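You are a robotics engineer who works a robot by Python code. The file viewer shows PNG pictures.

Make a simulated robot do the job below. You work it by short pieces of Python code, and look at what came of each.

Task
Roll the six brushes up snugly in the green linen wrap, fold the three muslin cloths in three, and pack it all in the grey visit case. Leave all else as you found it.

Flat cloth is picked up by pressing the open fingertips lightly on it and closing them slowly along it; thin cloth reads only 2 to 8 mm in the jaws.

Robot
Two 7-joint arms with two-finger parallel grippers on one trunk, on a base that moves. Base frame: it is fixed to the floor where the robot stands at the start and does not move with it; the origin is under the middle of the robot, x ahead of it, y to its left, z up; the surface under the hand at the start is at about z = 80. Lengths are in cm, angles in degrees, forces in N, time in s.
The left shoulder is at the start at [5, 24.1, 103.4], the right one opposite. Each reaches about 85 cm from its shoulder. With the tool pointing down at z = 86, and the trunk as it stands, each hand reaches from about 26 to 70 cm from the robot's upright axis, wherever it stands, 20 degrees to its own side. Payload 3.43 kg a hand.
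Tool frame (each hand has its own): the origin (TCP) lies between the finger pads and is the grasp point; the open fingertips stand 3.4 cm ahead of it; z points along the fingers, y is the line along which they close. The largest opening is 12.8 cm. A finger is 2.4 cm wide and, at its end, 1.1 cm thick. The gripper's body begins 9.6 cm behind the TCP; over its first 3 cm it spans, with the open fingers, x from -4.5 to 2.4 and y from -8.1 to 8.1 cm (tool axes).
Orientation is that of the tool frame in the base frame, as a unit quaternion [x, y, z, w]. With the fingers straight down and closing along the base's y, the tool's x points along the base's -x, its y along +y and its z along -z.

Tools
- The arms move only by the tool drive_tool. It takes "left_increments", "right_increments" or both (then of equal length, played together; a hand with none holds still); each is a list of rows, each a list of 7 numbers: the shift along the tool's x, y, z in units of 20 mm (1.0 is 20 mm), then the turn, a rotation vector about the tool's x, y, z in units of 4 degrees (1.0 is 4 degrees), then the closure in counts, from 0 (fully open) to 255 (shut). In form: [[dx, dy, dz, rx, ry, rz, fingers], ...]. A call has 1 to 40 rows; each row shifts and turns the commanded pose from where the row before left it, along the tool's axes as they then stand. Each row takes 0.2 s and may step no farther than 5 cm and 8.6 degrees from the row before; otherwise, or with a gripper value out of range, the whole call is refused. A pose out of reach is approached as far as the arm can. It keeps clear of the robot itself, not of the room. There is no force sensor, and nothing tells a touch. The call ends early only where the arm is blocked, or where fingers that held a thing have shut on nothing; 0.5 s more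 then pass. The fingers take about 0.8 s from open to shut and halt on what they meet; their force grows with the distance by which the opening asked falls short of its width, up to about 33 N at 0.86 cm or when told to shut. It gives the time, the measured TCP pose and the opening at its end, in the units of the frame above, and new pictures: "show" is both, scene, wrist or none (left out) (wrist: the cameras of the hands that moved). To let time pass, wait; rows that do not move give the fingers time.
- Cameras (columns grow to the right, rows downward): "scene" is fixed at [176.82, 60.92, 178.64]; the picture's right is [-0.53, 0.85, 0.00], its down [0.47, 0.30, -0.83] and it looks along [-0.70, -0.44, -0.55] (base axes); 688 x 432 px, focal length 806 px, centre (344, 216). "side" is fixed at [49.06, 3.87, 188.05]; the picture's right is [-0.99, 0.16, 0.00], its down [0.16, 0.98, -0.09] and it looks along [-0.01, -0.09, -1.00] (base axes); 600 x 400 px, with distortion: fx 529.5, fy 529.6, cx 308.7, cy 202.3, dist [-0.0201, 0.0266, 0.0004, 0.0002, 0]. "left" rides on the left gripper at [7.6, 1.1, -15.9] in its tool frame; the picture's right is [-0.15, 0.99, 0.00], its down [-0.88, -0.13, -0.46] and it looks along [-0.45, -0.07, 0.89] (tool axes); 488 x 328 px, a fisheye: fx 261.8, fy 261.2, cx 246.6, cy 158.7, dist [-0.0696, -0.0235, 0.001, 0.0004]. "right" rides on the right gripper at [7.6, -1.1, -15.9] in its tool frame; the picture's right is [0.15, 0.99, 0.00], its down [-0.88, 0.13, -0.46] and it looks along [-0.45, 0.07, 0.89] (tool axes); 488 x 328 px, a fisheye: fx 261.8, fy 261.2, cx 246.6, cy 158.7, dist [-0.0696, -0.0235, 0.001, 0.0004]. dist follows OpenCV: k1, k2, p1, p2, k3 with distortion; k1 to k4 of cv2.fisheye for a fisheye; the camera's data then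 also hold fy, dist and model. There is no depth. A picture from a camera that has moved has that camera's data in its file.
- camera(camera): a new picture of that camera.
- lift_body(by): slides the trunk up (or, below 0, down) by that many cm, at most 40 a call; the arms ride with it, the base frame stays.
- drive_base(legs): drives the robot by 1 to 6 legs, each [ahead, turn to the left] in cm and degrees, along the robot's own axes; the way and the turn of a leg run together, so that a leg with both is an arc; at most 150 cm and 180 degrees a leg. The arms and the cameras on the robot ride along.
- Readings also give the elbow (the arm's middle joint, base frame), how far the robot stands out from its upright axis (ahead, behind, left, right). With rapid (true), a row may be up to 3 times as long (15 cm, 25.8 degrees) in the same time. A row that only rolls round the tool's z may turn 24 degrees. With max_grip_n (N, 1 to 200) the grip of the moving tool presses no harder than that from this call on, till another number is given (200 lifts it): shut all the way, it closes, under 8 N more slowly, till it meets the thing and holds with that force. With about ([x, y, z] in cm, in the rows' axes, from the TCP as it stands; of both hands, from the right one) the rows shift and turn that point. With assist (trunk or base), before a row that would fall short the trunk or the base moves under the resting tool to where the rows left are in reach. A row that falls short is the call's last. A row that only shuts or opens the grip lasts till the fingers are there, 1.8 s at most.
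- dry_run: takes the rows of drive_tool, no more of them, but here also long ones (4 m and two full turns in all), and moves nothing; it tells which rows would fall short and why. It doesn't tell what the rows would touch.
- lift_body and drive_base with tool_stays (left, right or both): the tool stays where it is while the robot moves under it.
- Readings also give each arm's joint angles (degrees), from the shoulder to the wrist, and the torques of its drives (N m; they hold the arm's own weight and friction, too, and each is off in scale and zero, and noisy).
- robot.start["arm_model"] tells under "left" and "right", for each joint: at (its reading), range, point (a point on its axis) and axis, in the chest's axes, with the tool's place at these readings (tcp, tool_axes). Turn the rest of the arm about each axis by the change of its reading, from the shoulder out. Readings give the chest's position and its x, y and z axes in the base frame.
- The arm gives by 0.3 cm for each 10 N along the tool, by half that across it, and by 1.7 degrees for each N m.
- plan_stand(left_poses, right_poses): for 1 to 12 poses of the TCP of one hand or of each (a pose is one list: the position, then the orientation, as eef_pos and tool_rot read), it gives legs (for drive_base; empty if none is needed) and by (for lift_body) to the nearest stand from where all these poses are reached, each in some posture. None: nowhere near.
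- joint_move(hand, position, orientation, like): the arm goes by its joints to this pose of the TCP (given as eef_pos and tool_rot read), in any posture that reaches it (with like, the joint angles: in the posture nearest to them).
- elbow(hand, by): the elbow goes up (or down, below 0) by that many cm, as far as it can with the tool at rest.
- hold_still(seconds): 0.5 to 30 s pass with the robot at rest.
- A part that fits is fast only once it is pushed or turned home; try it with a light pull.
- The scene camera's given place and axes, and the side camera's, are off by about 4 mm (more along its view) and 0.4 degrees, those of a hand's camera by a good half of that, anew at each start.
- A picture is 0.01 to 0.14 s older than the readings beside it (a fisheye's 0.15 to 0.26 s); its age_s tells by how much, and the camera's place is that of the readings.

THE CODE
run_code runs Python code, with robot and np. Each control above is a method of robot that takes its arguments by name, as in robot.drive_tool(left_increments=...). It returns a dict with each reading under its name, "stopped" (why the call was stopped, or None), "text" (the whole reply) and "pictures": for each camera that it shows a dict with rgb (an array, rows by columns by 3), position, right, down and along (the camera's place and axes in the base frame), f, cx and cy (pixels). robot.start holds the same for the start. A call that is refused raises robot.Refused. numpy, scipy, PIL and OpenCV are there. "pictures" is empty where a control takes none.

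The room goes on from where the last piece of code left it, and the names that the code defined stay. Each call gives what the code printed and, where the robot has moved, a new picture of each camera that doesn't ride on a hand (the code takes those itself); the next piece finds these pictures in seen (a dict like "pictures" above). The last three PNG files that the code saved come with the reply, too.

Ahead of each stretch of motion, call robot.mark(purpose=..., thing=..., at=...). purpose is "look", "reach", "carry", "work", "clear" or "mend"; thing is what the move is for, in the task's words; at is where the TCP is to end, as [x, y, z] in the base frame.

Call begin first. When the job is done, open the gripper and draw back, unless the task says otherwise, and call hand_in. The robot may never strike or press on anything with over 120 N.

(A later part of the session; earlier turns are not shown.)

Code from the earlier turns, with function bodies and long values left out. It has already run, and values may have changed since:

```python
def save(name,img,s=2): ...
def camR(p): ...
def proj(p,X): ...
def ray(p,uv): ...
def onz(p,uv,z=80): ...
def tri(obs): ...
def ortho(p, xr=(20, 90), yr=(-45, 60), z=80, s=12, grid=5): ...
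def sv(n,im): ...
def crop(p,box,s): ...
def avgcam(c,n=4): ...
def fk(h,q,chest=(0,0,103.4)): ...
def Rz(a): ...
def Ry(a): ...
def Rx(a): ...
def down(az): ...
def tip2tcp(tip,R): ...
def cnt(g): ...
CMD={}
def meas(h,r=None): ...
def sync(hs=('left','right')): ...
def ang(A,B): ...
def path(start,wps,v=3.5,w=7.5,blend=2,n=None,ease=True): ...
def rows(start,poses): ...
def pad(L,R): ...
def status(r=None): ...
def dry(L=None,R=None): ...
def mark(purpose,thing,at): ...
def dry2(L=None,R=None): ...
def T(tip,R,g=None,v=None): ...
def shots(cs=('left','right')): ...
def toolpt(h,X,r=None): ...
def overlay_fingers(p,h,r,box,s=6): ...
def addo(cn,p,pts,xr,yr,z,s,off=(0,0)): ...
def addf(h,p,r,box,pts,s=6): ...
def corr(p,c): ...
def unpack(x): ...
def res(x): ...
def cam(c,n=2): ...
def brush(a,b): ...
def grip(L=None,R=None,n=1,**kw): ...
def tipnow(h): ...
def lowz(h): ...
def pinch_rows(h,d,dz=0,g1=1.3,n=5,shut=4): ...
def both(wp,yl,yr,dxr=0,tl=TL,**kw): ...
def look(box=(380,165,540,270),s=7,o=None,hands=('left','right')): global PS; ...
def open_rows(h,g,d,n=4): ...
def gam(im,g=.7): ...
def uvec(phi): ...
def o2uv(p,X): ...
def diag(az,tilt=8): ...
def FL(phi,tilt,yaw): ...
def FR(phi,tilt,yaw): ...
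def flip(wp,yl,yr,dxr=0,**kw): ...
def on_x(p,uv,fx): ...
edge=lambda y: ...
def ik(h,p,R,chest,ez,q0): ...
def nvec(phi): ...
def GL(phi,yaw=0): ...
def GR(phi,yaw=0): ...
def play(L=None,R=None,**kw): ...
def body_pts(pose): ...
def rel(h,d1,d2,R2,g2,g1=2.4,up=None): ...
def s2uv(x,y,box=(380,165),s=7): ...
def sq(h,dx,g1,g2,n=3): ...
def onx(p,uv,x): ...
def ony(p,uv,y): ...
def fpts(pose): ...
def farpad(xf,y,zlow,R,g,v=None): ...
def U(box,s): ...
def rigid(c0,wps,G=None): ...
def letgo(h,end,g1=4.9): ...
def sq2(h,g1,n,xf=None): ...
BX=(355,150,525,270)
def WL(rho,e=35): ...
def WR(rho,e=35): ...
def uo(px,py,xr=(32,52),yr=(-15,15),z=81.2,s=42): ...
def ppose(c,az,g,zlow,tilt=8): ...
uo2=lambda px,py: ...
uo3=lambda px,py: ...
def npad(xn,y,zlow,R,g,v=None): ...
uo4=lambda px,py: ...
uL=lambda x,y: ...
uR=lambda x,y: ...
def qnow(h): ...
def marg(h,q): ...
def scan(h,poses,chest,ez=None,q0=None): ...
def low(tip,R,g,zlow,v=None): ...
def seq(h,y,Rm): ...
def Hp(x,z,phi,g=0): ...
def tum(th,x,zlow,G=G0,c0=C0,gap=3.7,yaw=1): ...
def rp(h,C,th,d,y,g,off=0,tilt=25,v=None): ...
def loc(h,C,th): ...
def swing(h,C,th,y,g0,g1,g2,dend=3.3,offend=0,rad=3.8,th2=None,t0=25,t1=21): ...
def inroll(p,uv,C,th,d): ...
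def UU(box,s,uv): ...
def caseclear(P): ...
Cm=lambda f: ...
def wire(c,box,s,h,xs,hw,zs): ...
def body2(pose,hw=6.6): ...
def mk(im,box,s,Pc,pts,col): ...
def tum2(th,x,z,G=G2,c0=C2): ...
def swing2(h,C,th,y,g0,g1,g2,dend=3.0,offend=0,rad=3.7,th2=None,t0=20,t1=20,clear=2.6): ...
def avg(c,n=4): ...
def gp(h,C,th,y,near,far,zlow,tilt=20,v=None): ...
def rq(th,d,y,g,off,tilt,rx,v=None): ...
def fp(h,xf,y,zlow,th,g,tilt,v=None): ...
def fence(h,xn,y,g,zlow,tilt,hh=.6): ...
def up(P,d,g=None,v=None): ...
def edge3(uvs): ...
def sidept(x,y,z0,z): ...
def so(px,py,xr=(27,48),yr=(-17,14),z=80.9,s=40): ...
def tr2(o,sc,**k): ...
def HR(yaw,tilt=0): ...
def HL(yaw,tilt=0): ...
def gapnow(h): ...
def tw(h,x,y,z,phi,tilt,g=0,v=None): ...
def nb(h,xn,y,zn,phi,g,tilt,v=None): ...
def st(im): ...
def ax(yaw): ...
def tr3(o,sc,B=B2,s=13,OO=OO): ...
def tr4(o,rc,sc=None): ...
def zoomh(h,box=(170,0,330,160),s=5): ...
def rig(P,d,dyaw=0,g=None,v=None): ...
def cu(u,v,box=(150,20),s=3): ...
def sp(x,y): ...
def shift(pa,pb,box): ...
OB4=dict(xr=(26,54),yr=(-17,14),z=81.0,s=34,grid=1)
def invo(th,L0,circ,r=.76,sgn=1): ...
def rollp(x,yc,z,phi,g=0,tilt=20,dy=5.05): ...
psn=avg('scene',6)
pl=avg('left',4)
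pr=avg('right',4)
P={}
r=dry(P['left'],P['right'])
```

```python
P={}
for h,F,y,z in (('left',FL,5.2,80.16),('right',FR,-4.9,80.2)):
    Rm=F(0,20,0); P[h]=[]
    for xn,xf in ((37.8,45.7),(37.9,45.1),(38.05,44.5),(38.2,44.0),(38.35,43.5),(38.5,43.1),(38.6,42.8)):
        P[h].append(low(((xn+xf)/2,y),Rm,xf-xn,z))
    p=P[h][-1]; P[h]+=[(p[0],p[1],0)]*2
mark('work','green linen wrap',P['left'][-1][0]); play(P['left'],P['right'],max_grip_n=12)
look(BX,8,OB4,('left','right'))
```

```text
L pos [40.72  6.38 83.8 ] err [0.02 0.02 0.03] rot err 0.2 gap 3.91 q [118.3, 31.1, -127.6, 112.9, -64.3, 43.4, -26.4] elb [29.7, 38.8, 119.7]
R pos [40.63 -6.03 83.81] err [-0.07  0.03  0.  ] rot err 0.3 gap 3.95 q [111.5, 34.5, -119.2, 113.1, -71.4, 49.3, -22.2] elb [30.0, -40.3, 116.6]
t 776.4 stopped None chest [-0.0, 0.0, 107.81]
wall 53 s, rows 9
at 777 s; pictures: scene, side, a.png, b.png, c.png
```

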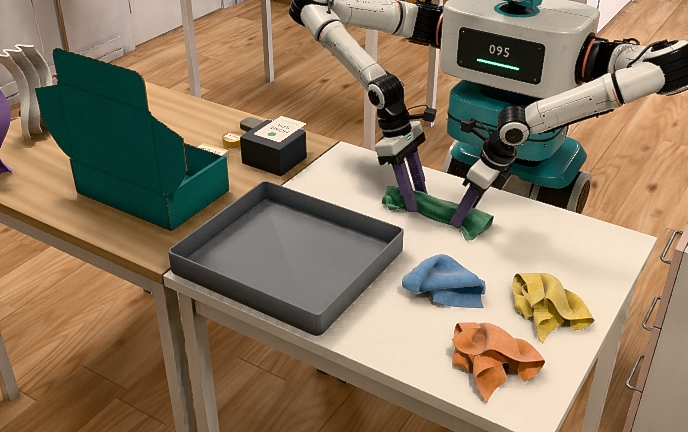

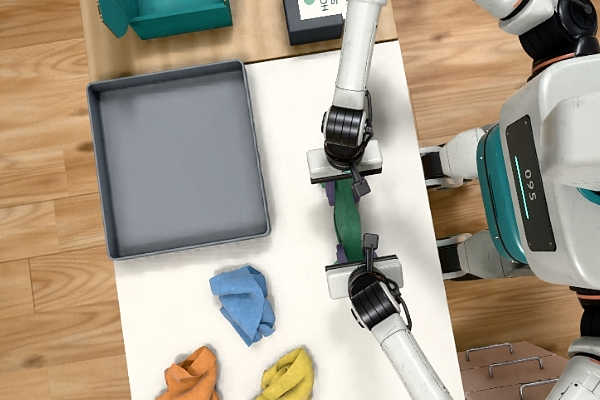

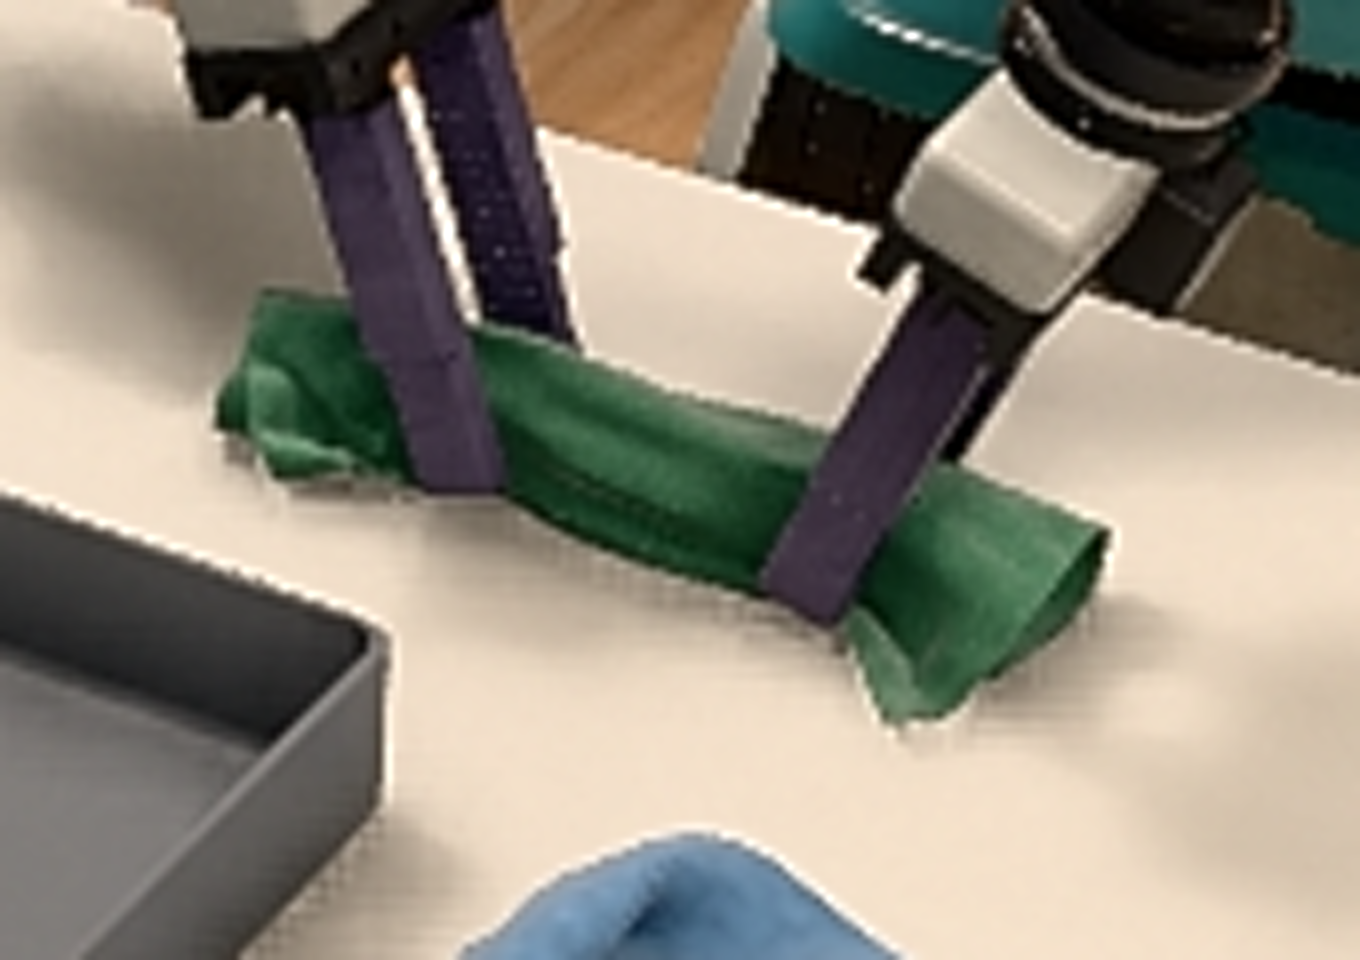

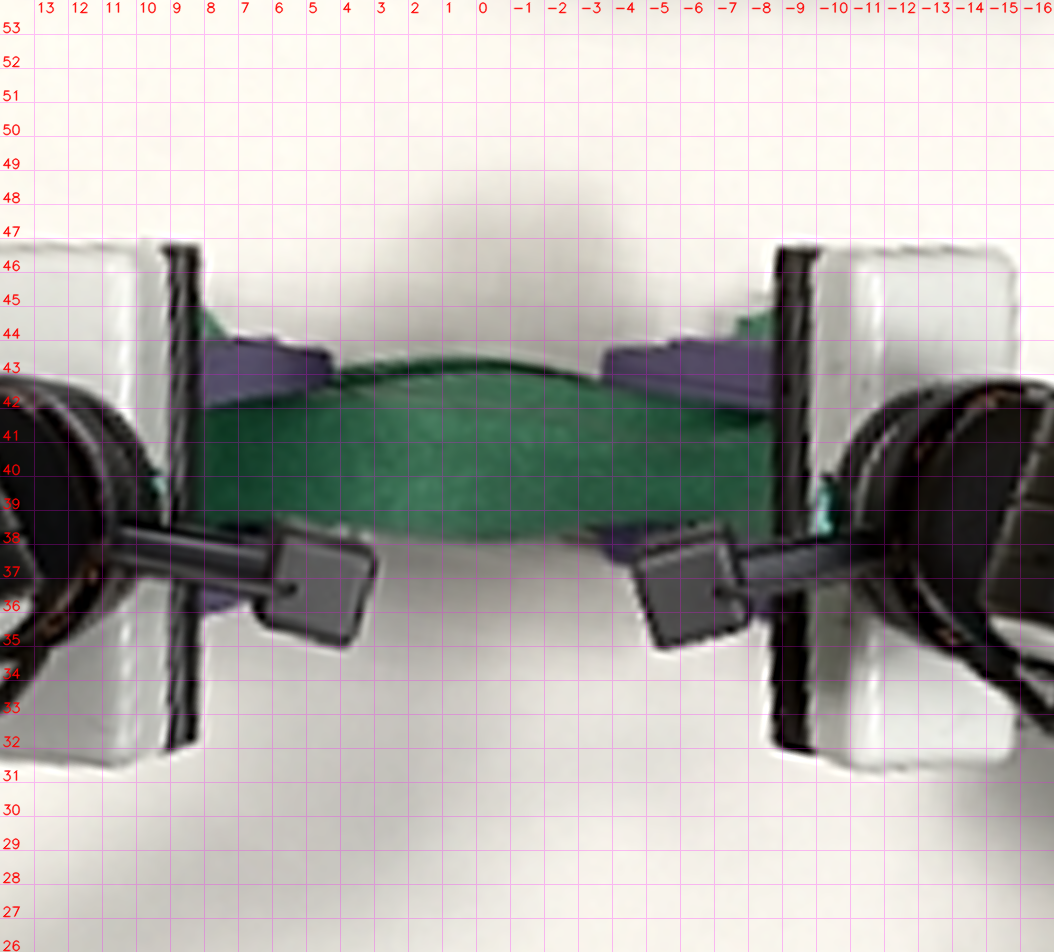

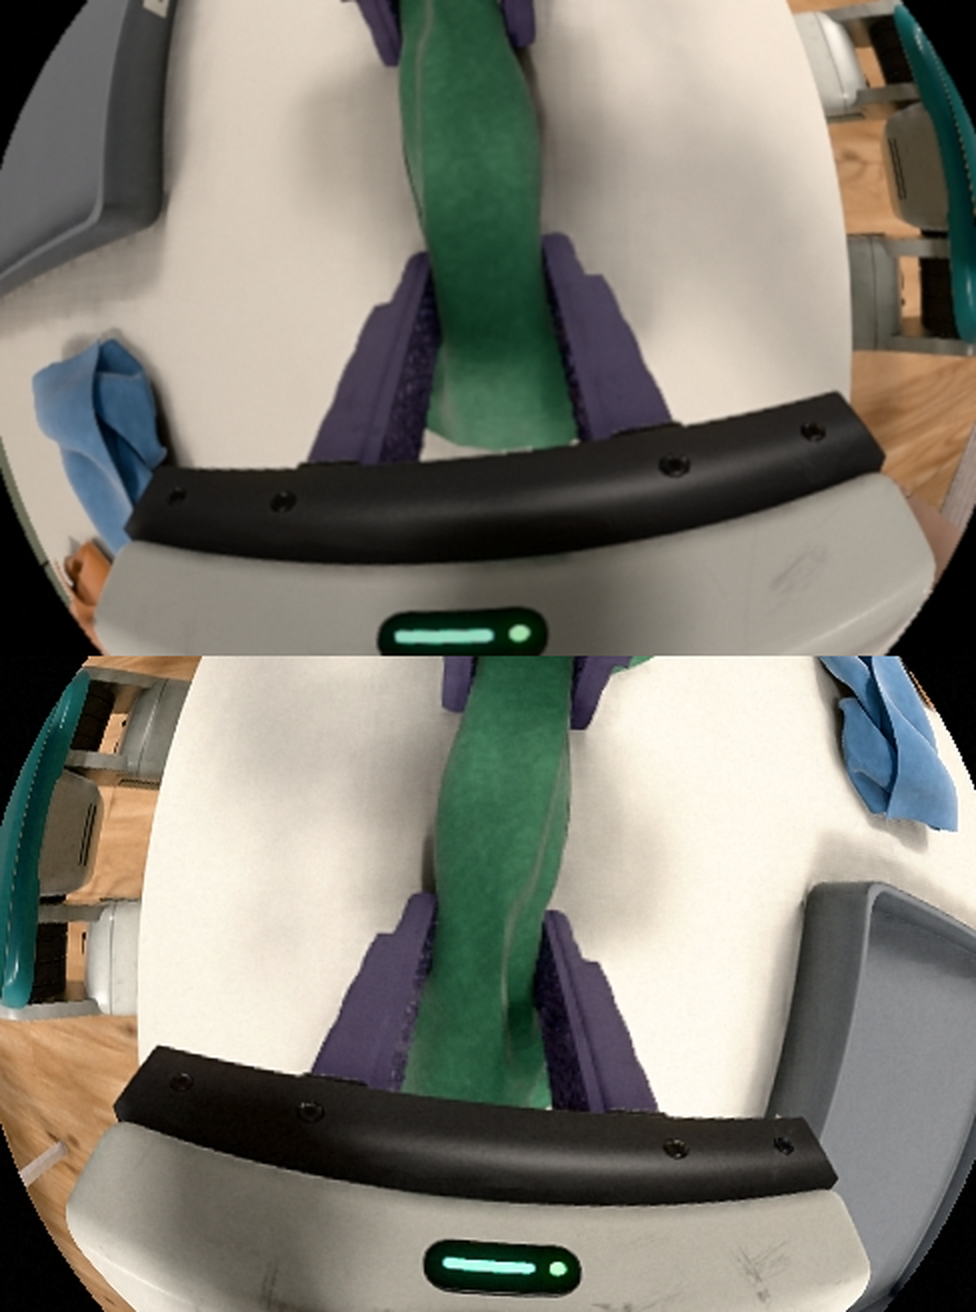

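```python
L0=CMD['left'];R0=CMD['right']
ds=(.15,.4,.75,1.1,1.4,1.5)
mark('carry','green linen wrap',L0[0]+[0,0,1.5]); play([up(L0,(0,0,d)) for d in ds],[up(R0,(0,0,d)) for d in ds])
look(BX,8,OB4,('left','right'))
```

```text
L pos [40.74  6.35 85.26] err [ 0.04 -0.01 -0.01] rot err 0.3 gap 3.91 q [119.6, 31.7, -126.2, 112.9, -62.7, 45.5, -26.9] elb [29.2, 39.0, 120.2]
R pos [40.63 -6.06 85.22] err [-0.07  0.   -0.09] rot err 0.3 gap 3.95 q [112.8, 35.1, -117.9, 113.2, -69.7, 51.1, -22.7] elb [29.7, -40.5, 117.2]
t 779.1 stopped None chest [0.01, 0.0, 107.81]
wall 28 s, rows 6
at 780 s; pictures: scene, side, a.png, b.png, c.png
```

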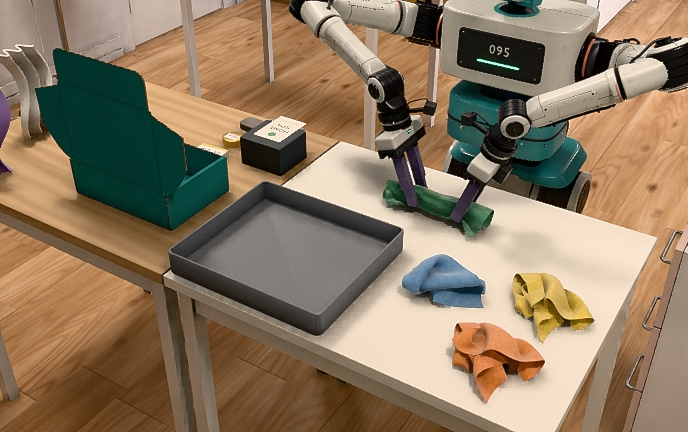

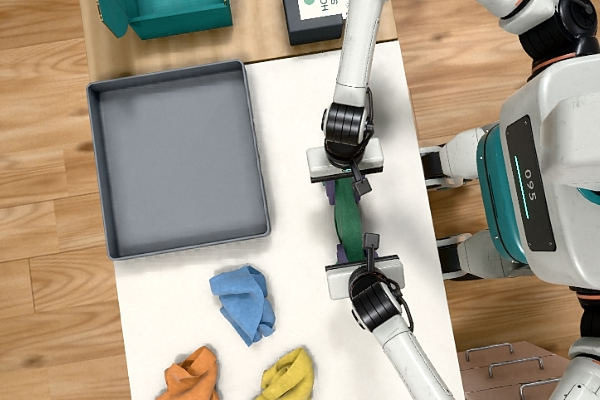

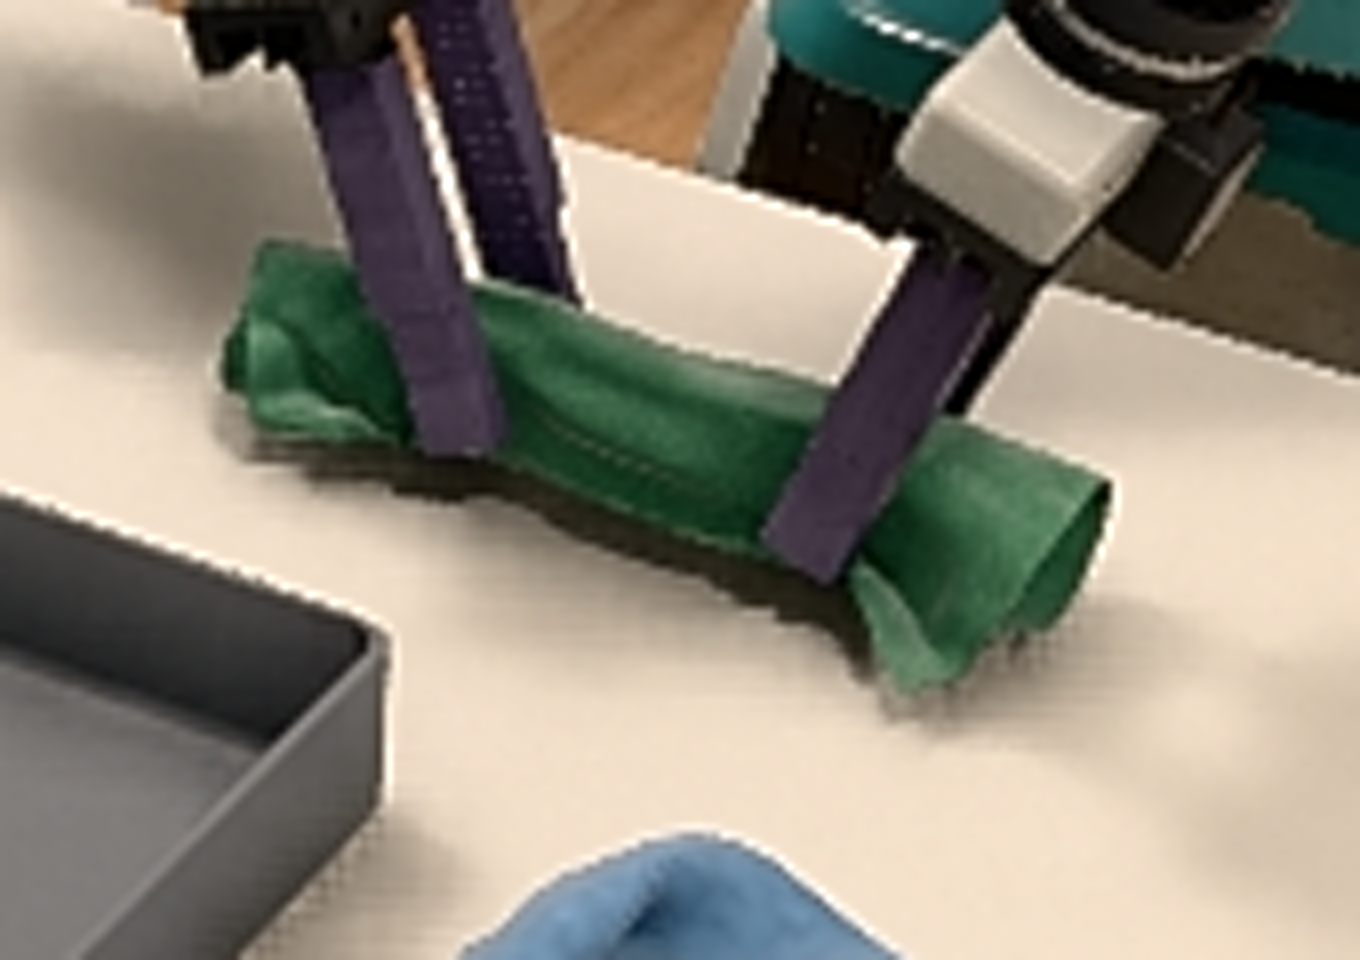

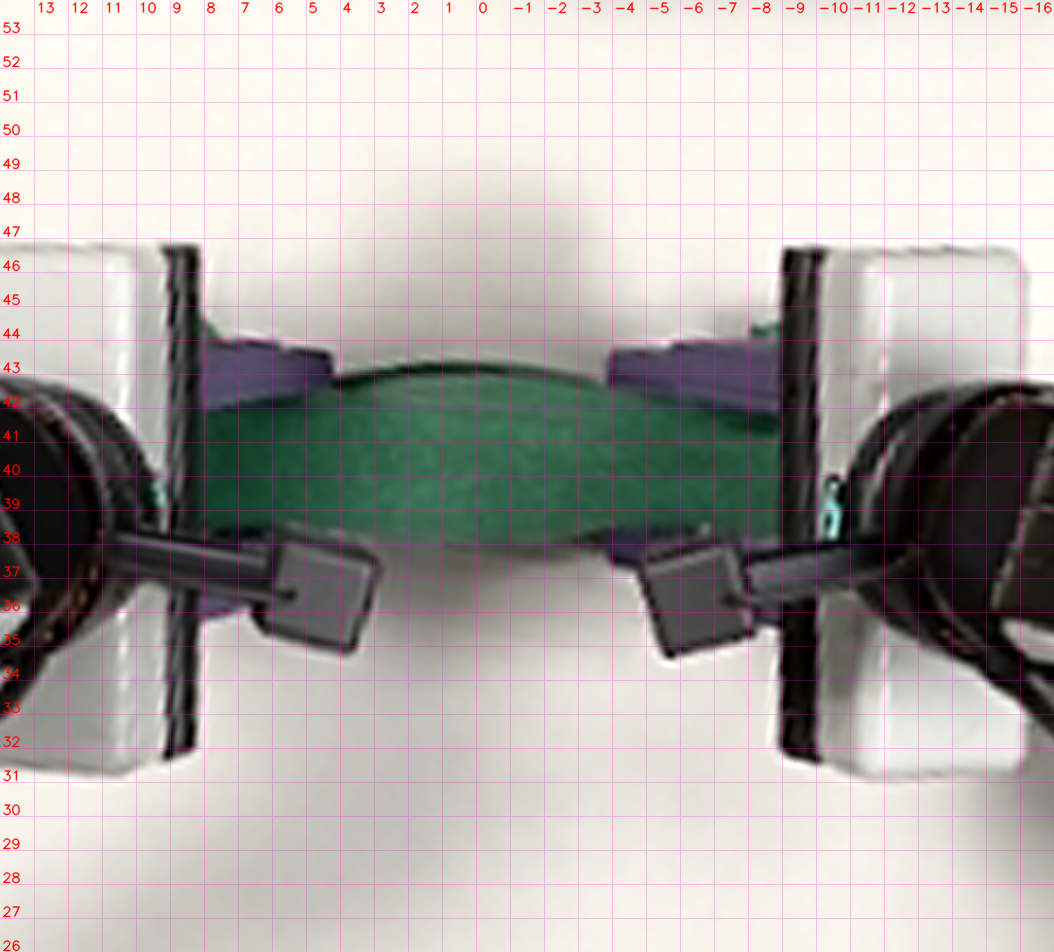

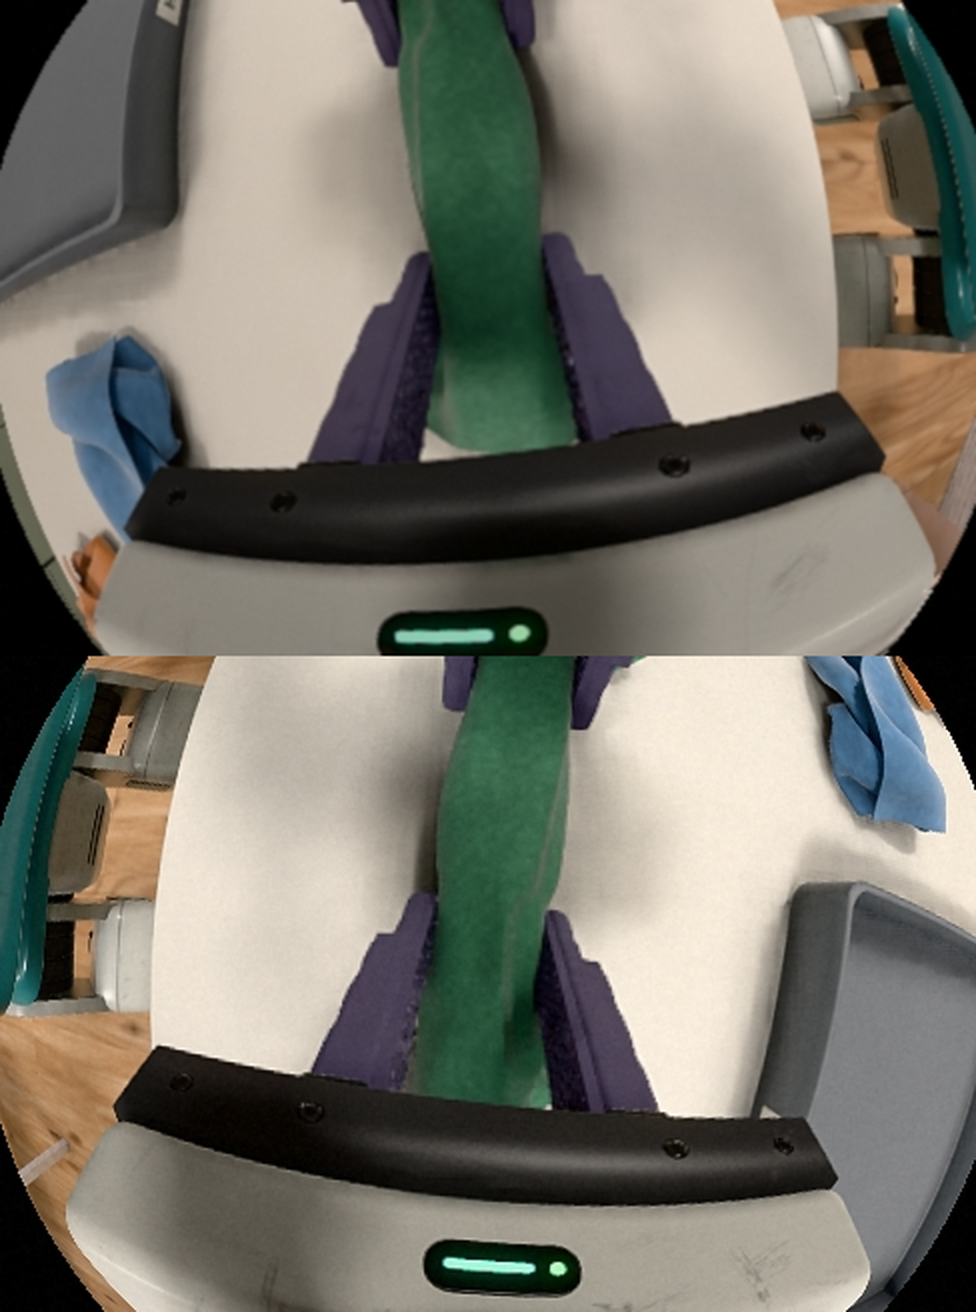

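```python
L0=CMD['left'];R0=CMD['right']
def chk(Lw,Rw,n=None,v=3.5):
    Lp=path(CMD['left'],Lw,v=v) if Lw else None; Rp=path(CMD['right'],Rw,v=v) if Rw else None
    if Lp and Rp:
        n=max(len(Lp),len(Rp)); Lp=path(CMD['left'],Lw,v=v,n=n); Rp=path(CMD['right'],Rw,v=v,n=n)
    r=dry(Lp,Rp); print(len(Lp or Rp),r['text'][:500].replace('\n',' | '), 'case',caseclear(Rp) if Rp else '',caseclear(Lp) if Lp else '')
    return Lp,Rp,'every row' in r['text']
for x,phi in ((44,35),(40,35),(44,28)):
    a=rollp(38,-14.5,82,0); b=rollp(x,-14.5,81.5,phi)
    chk([a[0],b[0]],[a[1],b[1]])
a=rollp(50,-14.5,88,0); b=rollp(62,-14.5,88,15); c=rollp(63,-14.5,81.5,10)
chk([a[0],b[0],c[0]],[a[1],b[1],c[1]])
```

```text
11 rows; every row is in reach
11 every row is in reach case 1.75 1.79
11 rows; every row is in reach
11 every row is in reach case 4.65 4.76
10 rows; every row is in reach
10 every row is in reach case 3.33 3.39
13 rows; left hand would fall short: row 9, 10, 11 (row 9: the arm is stretched; short by 1.6 cm and 2.0 degrees; no clear posture reaches the last pose from here; it does with the base 20.0 cm ahead and 0.0 to the left; it does with the tool turned by [2.0, -28.0, 10.0] degrees about the base axes; with assist the robot looks for a place from which the rows are in reach)
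right hand would fall short: row 10, 11 (row 10: the arm is stretched; short by 1.0 cm and 1.0 degrees; no clear posture reaches the last pose from here; it does with the base 10.0 cm ahead and 0.0 to the left; it does with the tool turned by [-1.0, -14.0, -5.0] degrees about the base axes; with assist the robot looks for a place from which the rows are in reach)
13 left hand would fall short: row 9, 10, 11 (row 9: the arm is stretched; short by 1.6 cm and 2.0 degrees; no clear posture reaches the last pose from here; it does with the base 20.0 cm ahead and 0.0 to the left; it does with the tool turned by [2.0, -28.0, 10.0] degrees about the base axes; with assist the robot looks for a place from which the rows are in reach) | right hand would fall short: row 10, 11 (row 10: the arm is stretched; short by 1.0 cm and 1.0 degrees; no clear posture reaches the l case 0.0 0.0
at 783 s; pictures: scene, side
```

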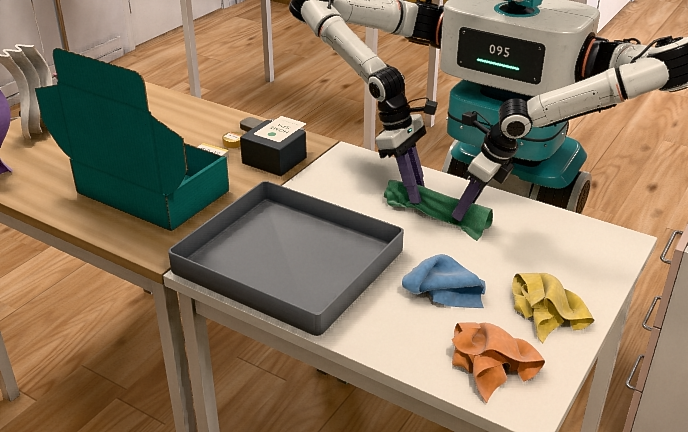

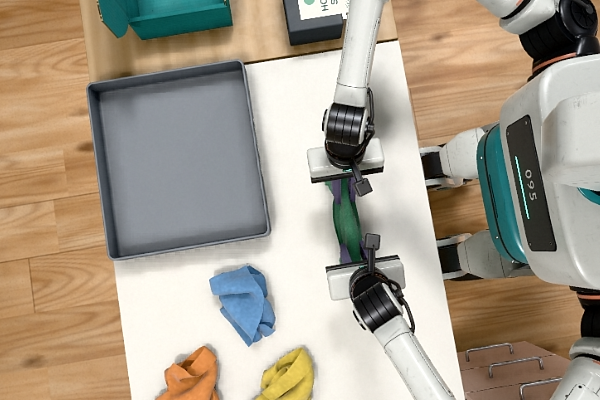

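```python
ST=robot.hold_still(seconds=0.5); status()
look(BX,8,OB4,('left','right'))
```

```text
L pos [40.74  6.38 85.36] err [0.04 0.02 0.09] rot err 0.4 gap 2.67 q [119.7, 32.1, -126.2, 113.2, -63.0, 45.1, -26.7] elb [29.2, 39.21, 120.2]
R pos [40.6  -6.06 85.48] err [-0.1   0.    0.17] rot err 0.4 gap 1.68 q [112.8, 35.2, -117.5, 113.0, -69.3, 51.5, -23.0] elb [29.6, -40.6, 117.2]
t 784.7 stopped None chest [-0.04, 0.0, 107.81]
at 785 s; pictures: scene, side, a.png, b.png, c.png
```

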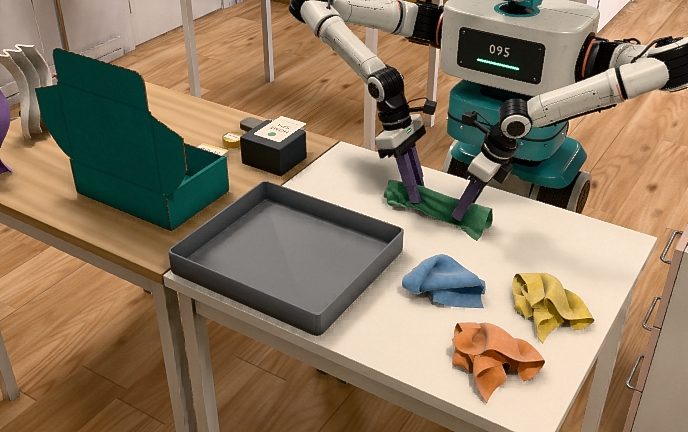

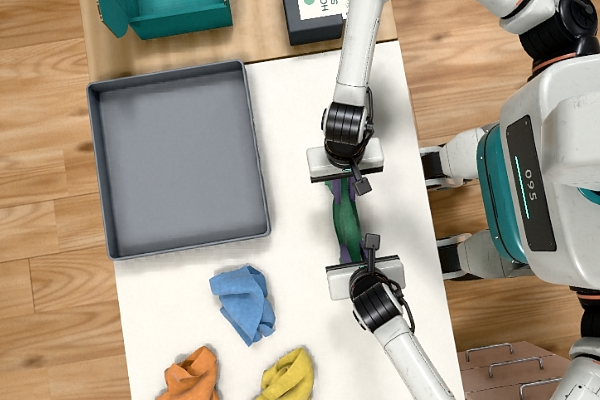

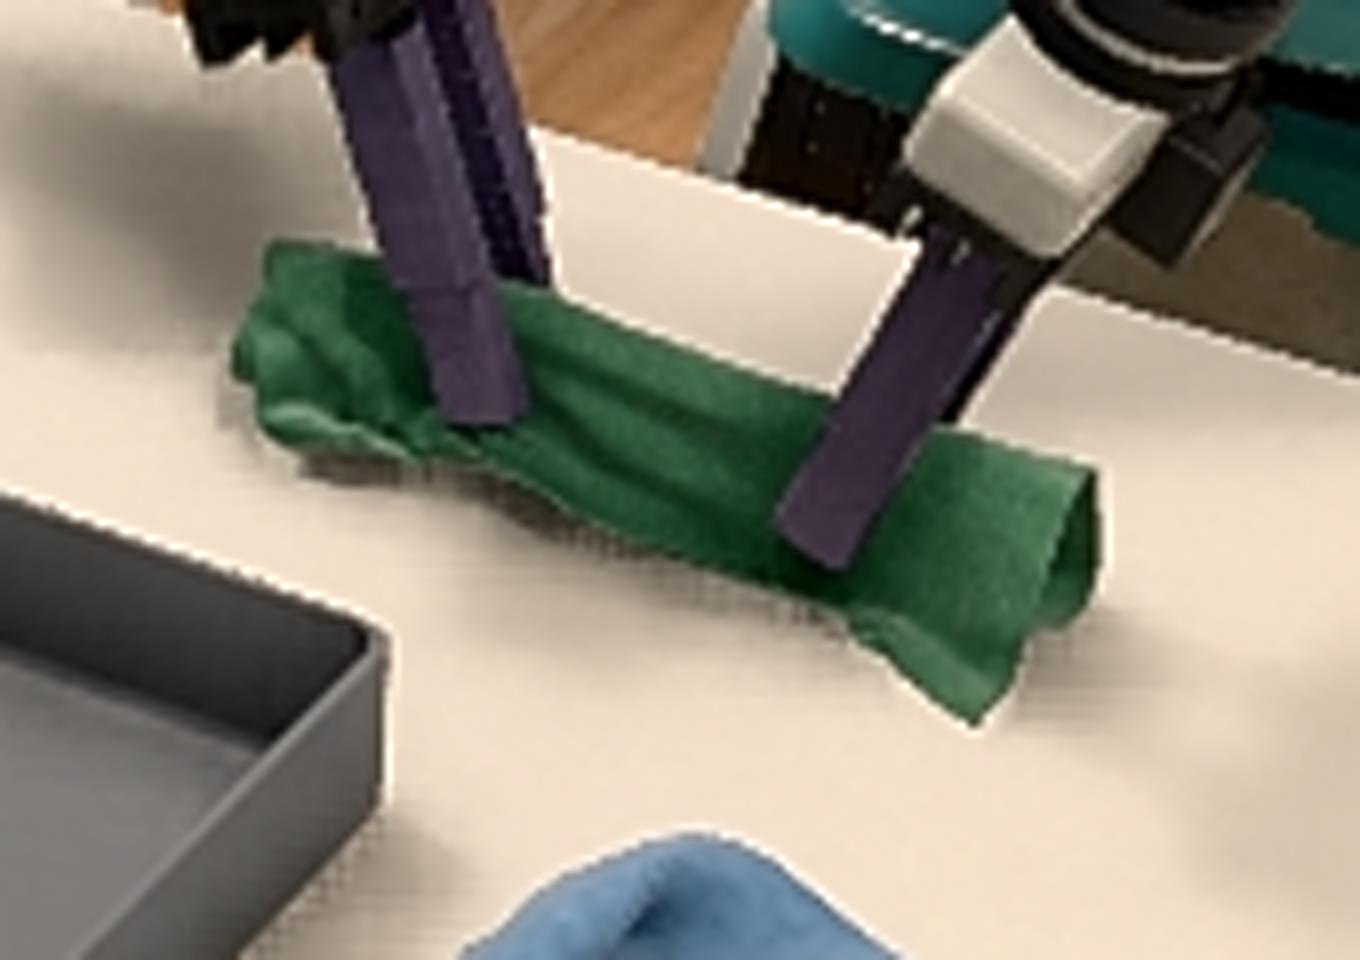

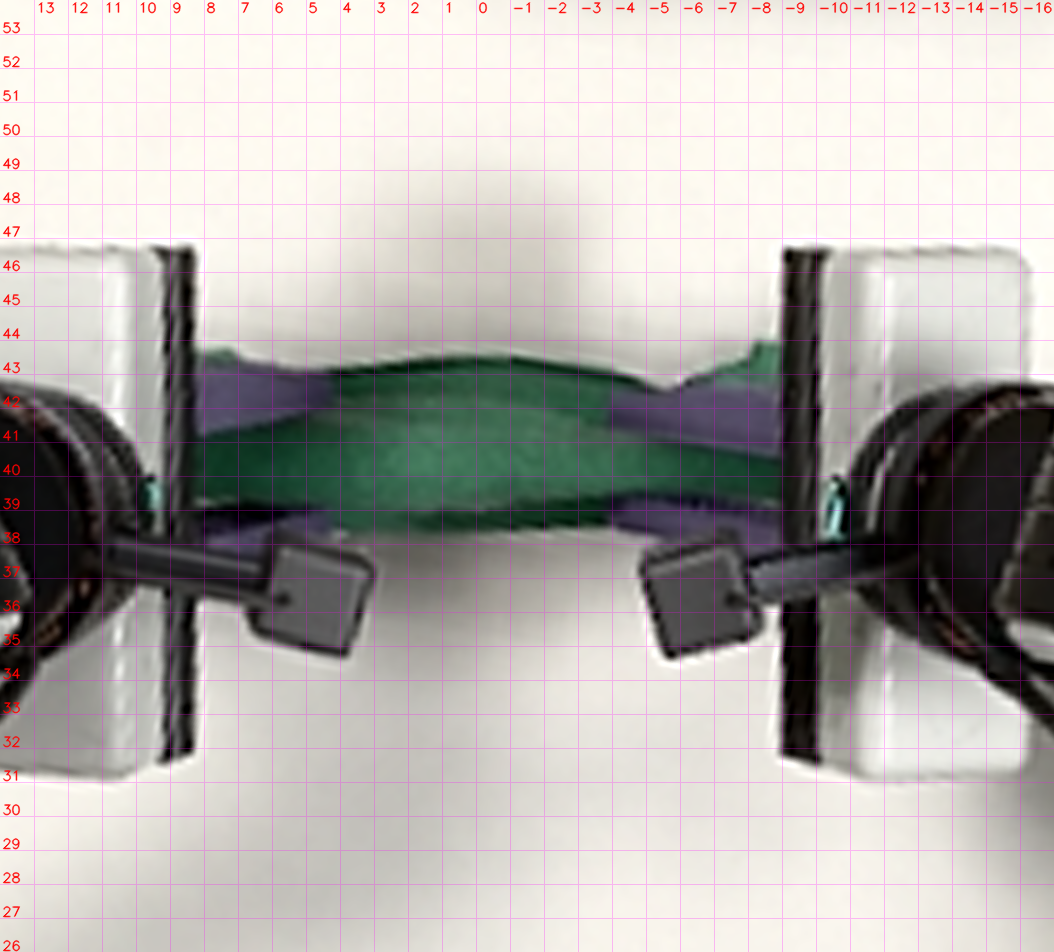

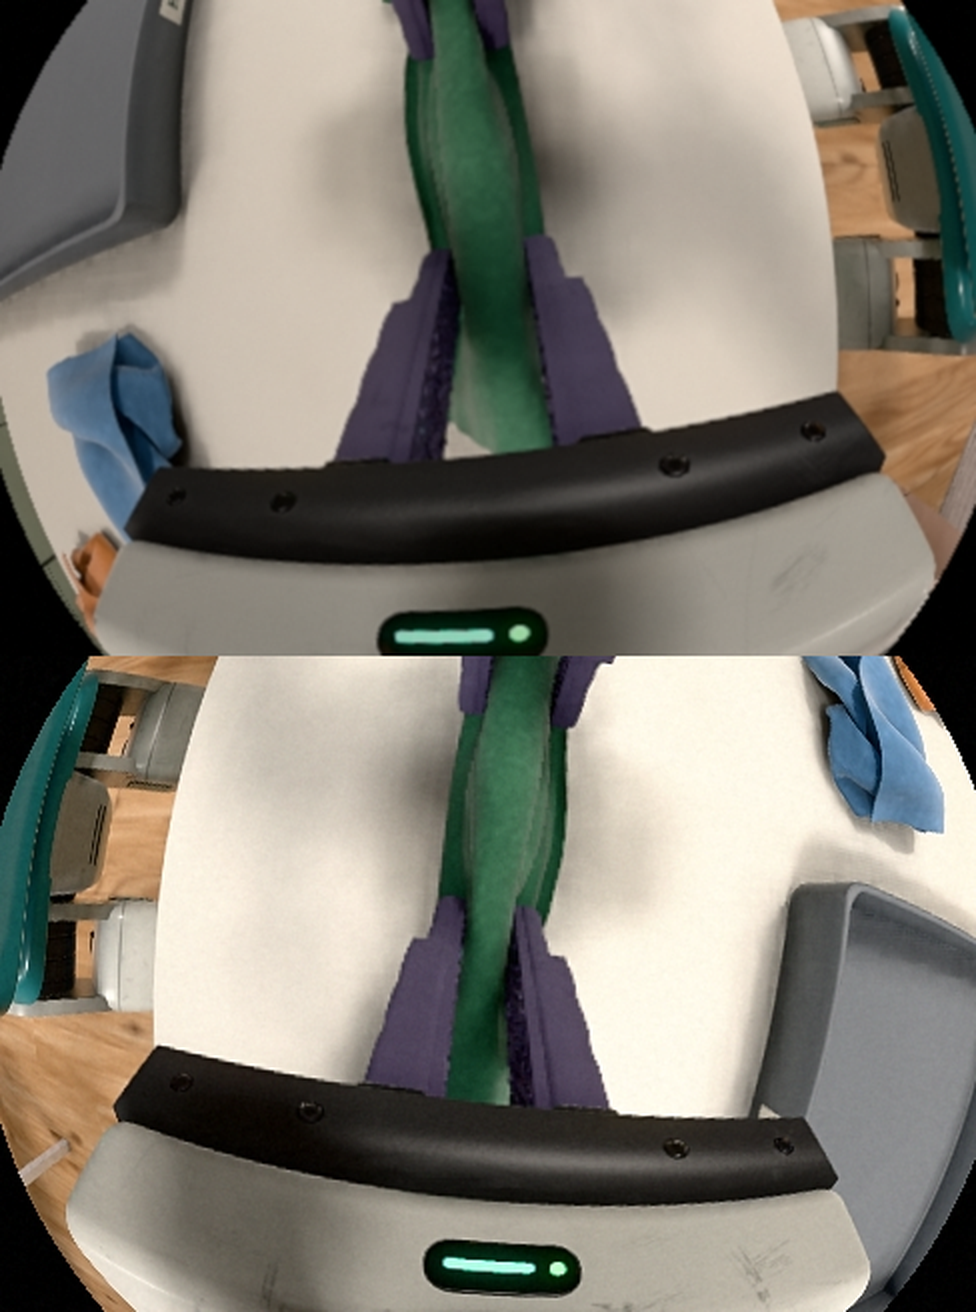

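```python
P={}
for h,F,y,g0 in (('left',FL,5.2,2.7),('right',FR,-4.9,2.0)):
    Rm=F(0,20,0)
    P[h]=[low((x,y),Rm,g,z) for x,g,z in ((40.7,max(g0,2.6),81.7),(40.7,3.3,81.75),(40.7,4.1,81.75),(40.75,5.0,81.7),(40.8,6.0,81.5),(40.85,6.6,81.1),(40.85,6.6,80.6),(40.85,6.4,80.3),(40.85,6.0,80.25))]
mark('mend','green linen wrap',P['left'][-1][0]); play(P['left'],P['right'])
look(BX,8,OB4,('left','right'))
```

```text
L pos [40.92  6.35 83.87] err [ 0.07 -0.01  0.01] rot err 0.1 gap 5.92 q [117.9, 31.2, -127.0, 112.5, -64.5, 43.9, -26.3] elb [29.7, 38.8, 119.6]
R pos [40.87 -6.03 83.83] err [ 0.02  0.03 -0.03] rot err 0.0 gap 5.94 q [111.0, 34.5, -118.5, 112.4, -71.3, 50.1, -22.6] elb [30.1, -40.2, 116.4]
t 788.9 stopped None chest [-0.0, 0.0, 107.81]
wall 37 s, rows 9
at 789 s; pictures: scene, side, a.png, b.png, c.png
```

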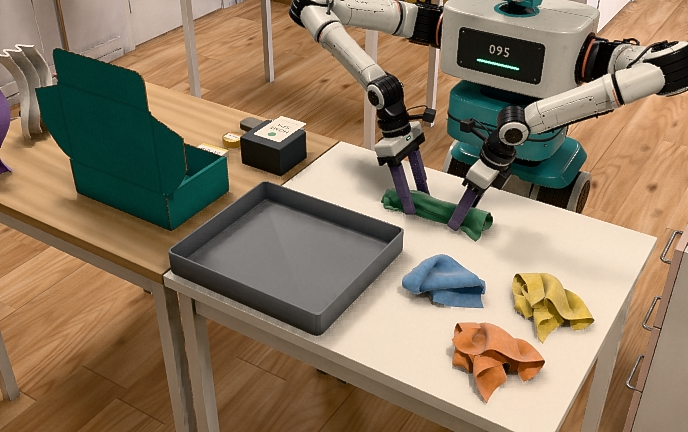

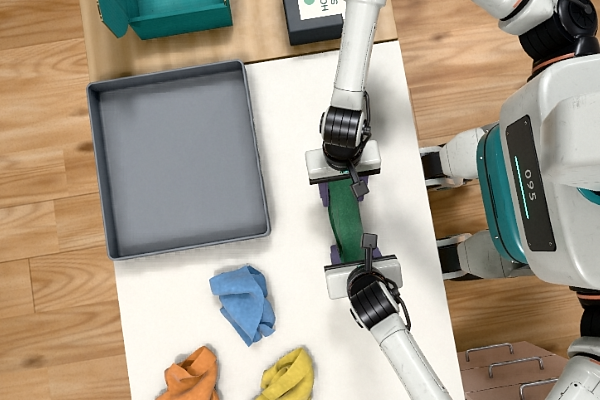

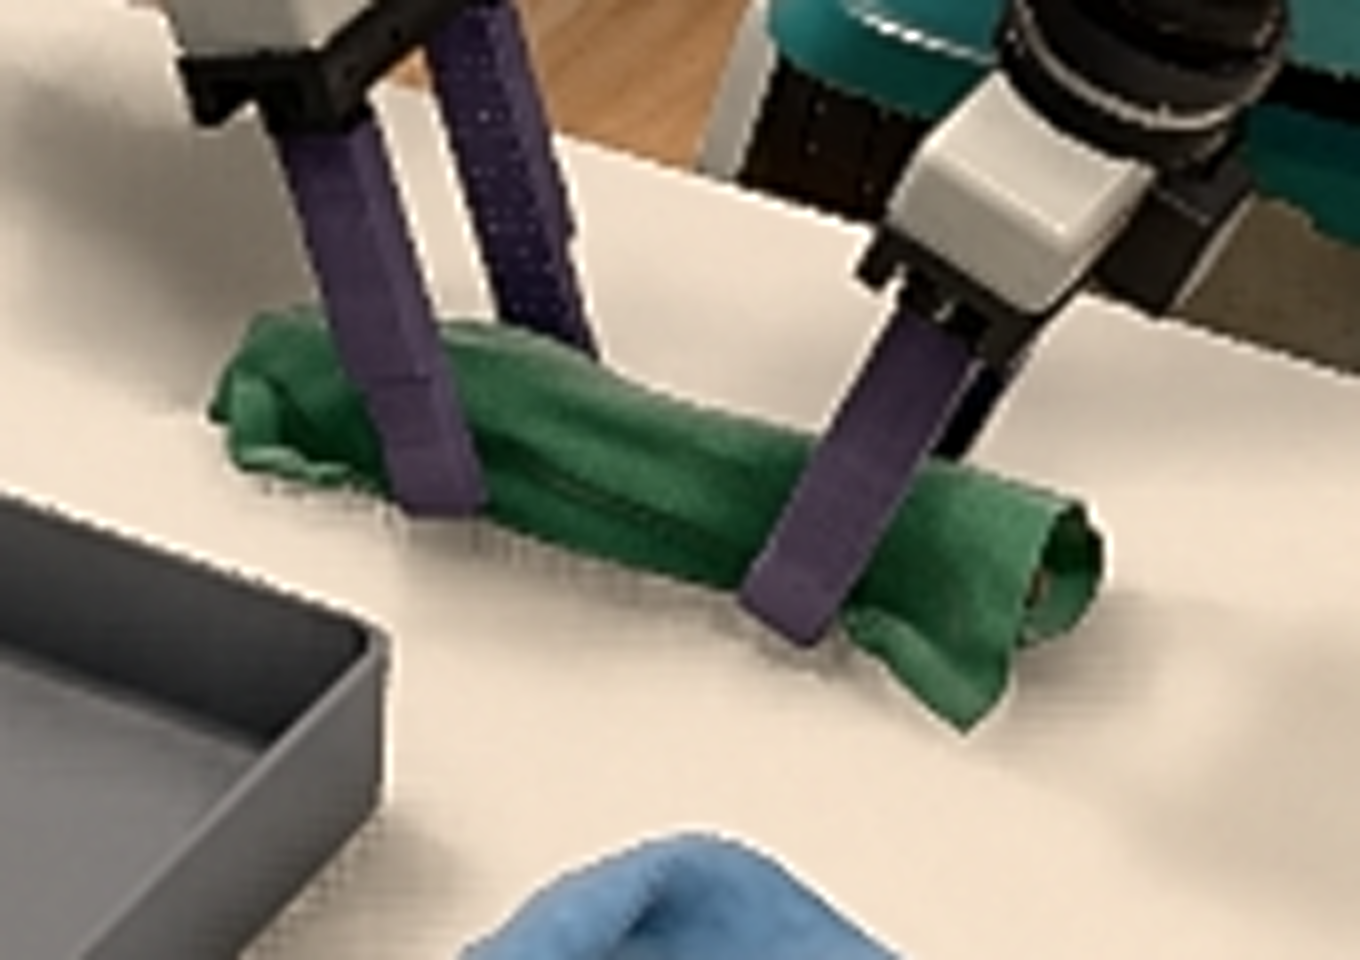

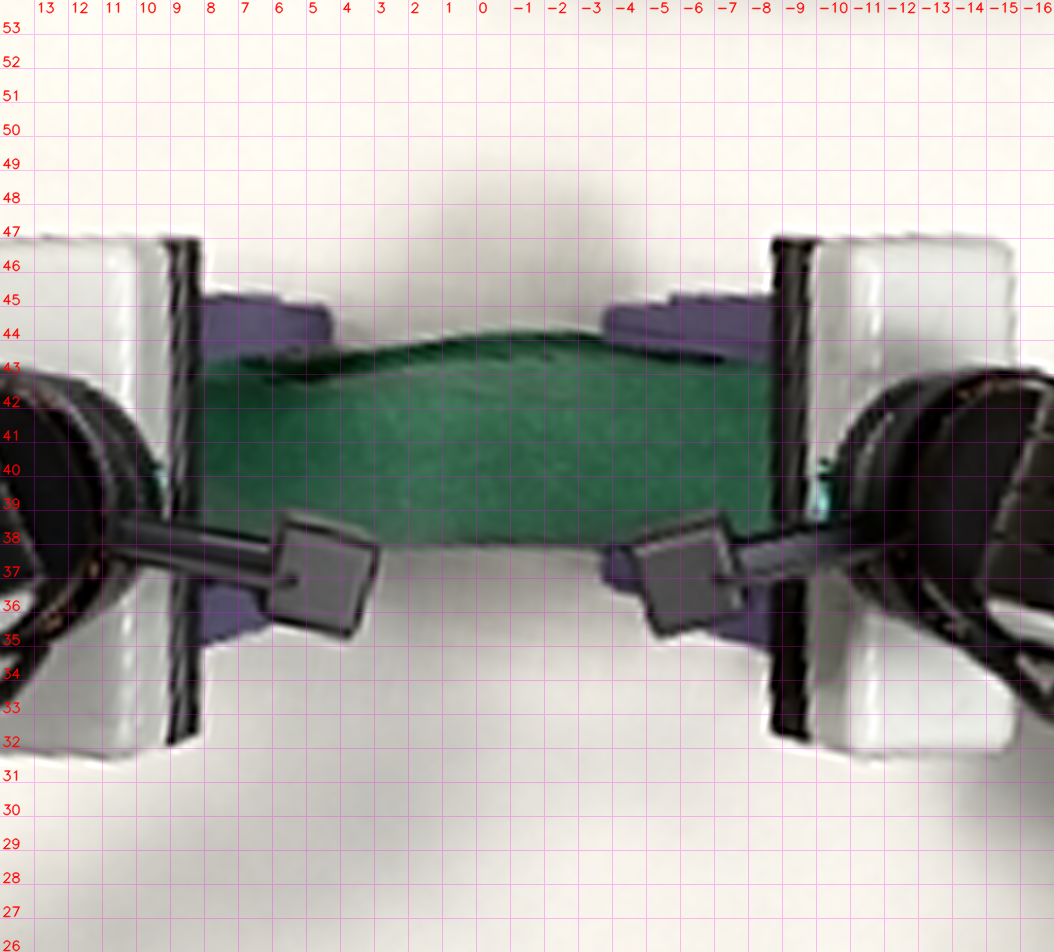

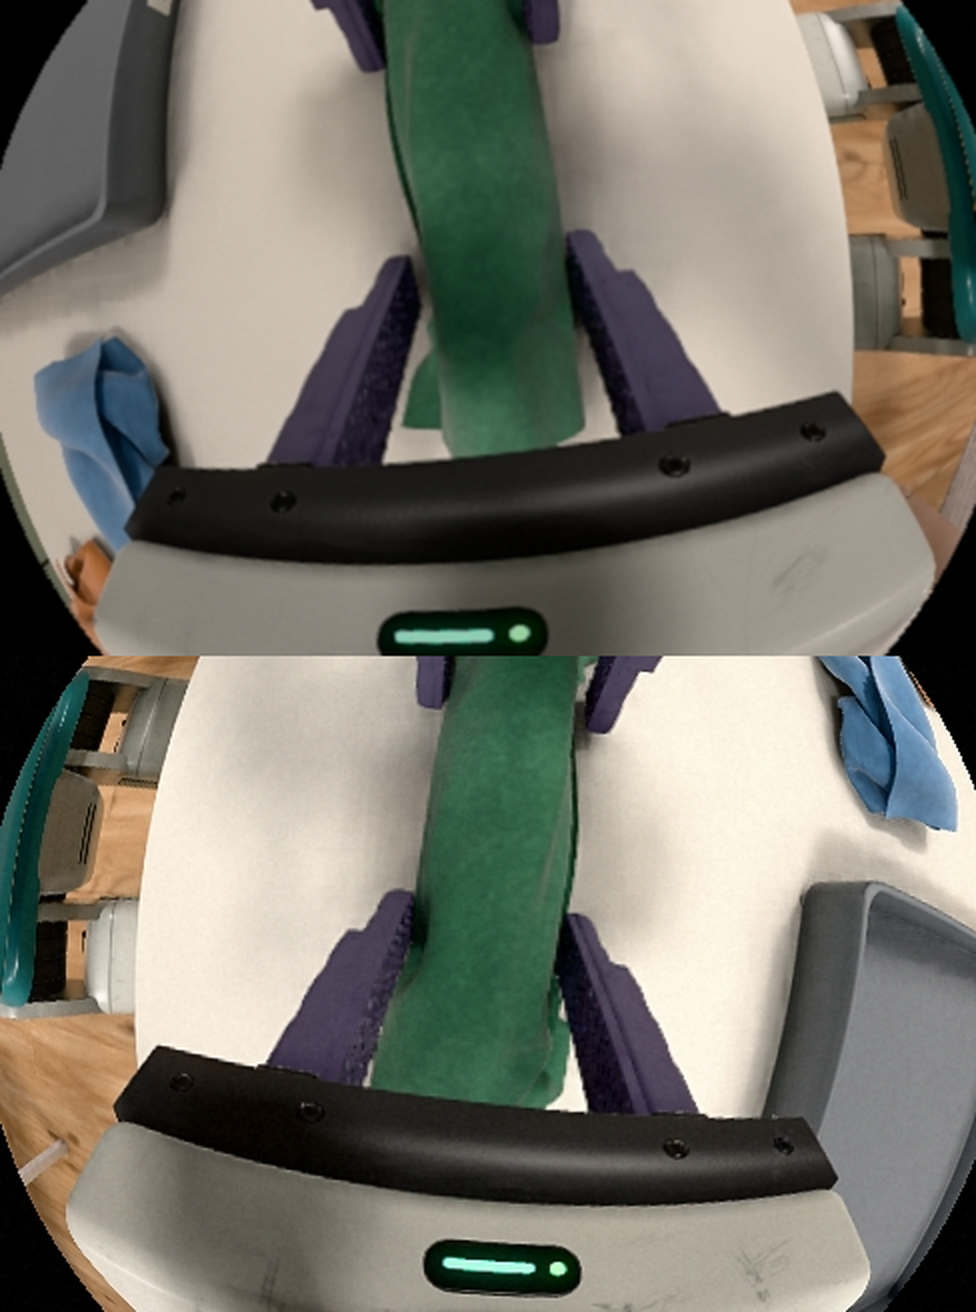

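```python
import inspect
status()
look(BX,8,OB4,['left','right'])
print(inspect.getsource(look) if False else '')
```

```text
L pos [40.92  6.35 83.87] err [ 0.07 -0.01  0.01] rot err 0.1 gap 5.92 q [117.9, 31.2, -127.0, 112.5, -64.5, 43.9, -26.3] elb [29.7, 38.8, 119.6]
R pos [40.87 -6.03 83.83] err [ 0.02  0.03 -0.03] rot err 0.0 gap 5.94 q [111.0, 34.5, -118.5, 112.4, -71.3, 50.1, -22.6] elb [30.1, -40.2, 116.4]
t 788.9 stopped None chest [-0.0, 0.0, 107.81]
at 789 s; pictures: a.png, b.png, c.png
```

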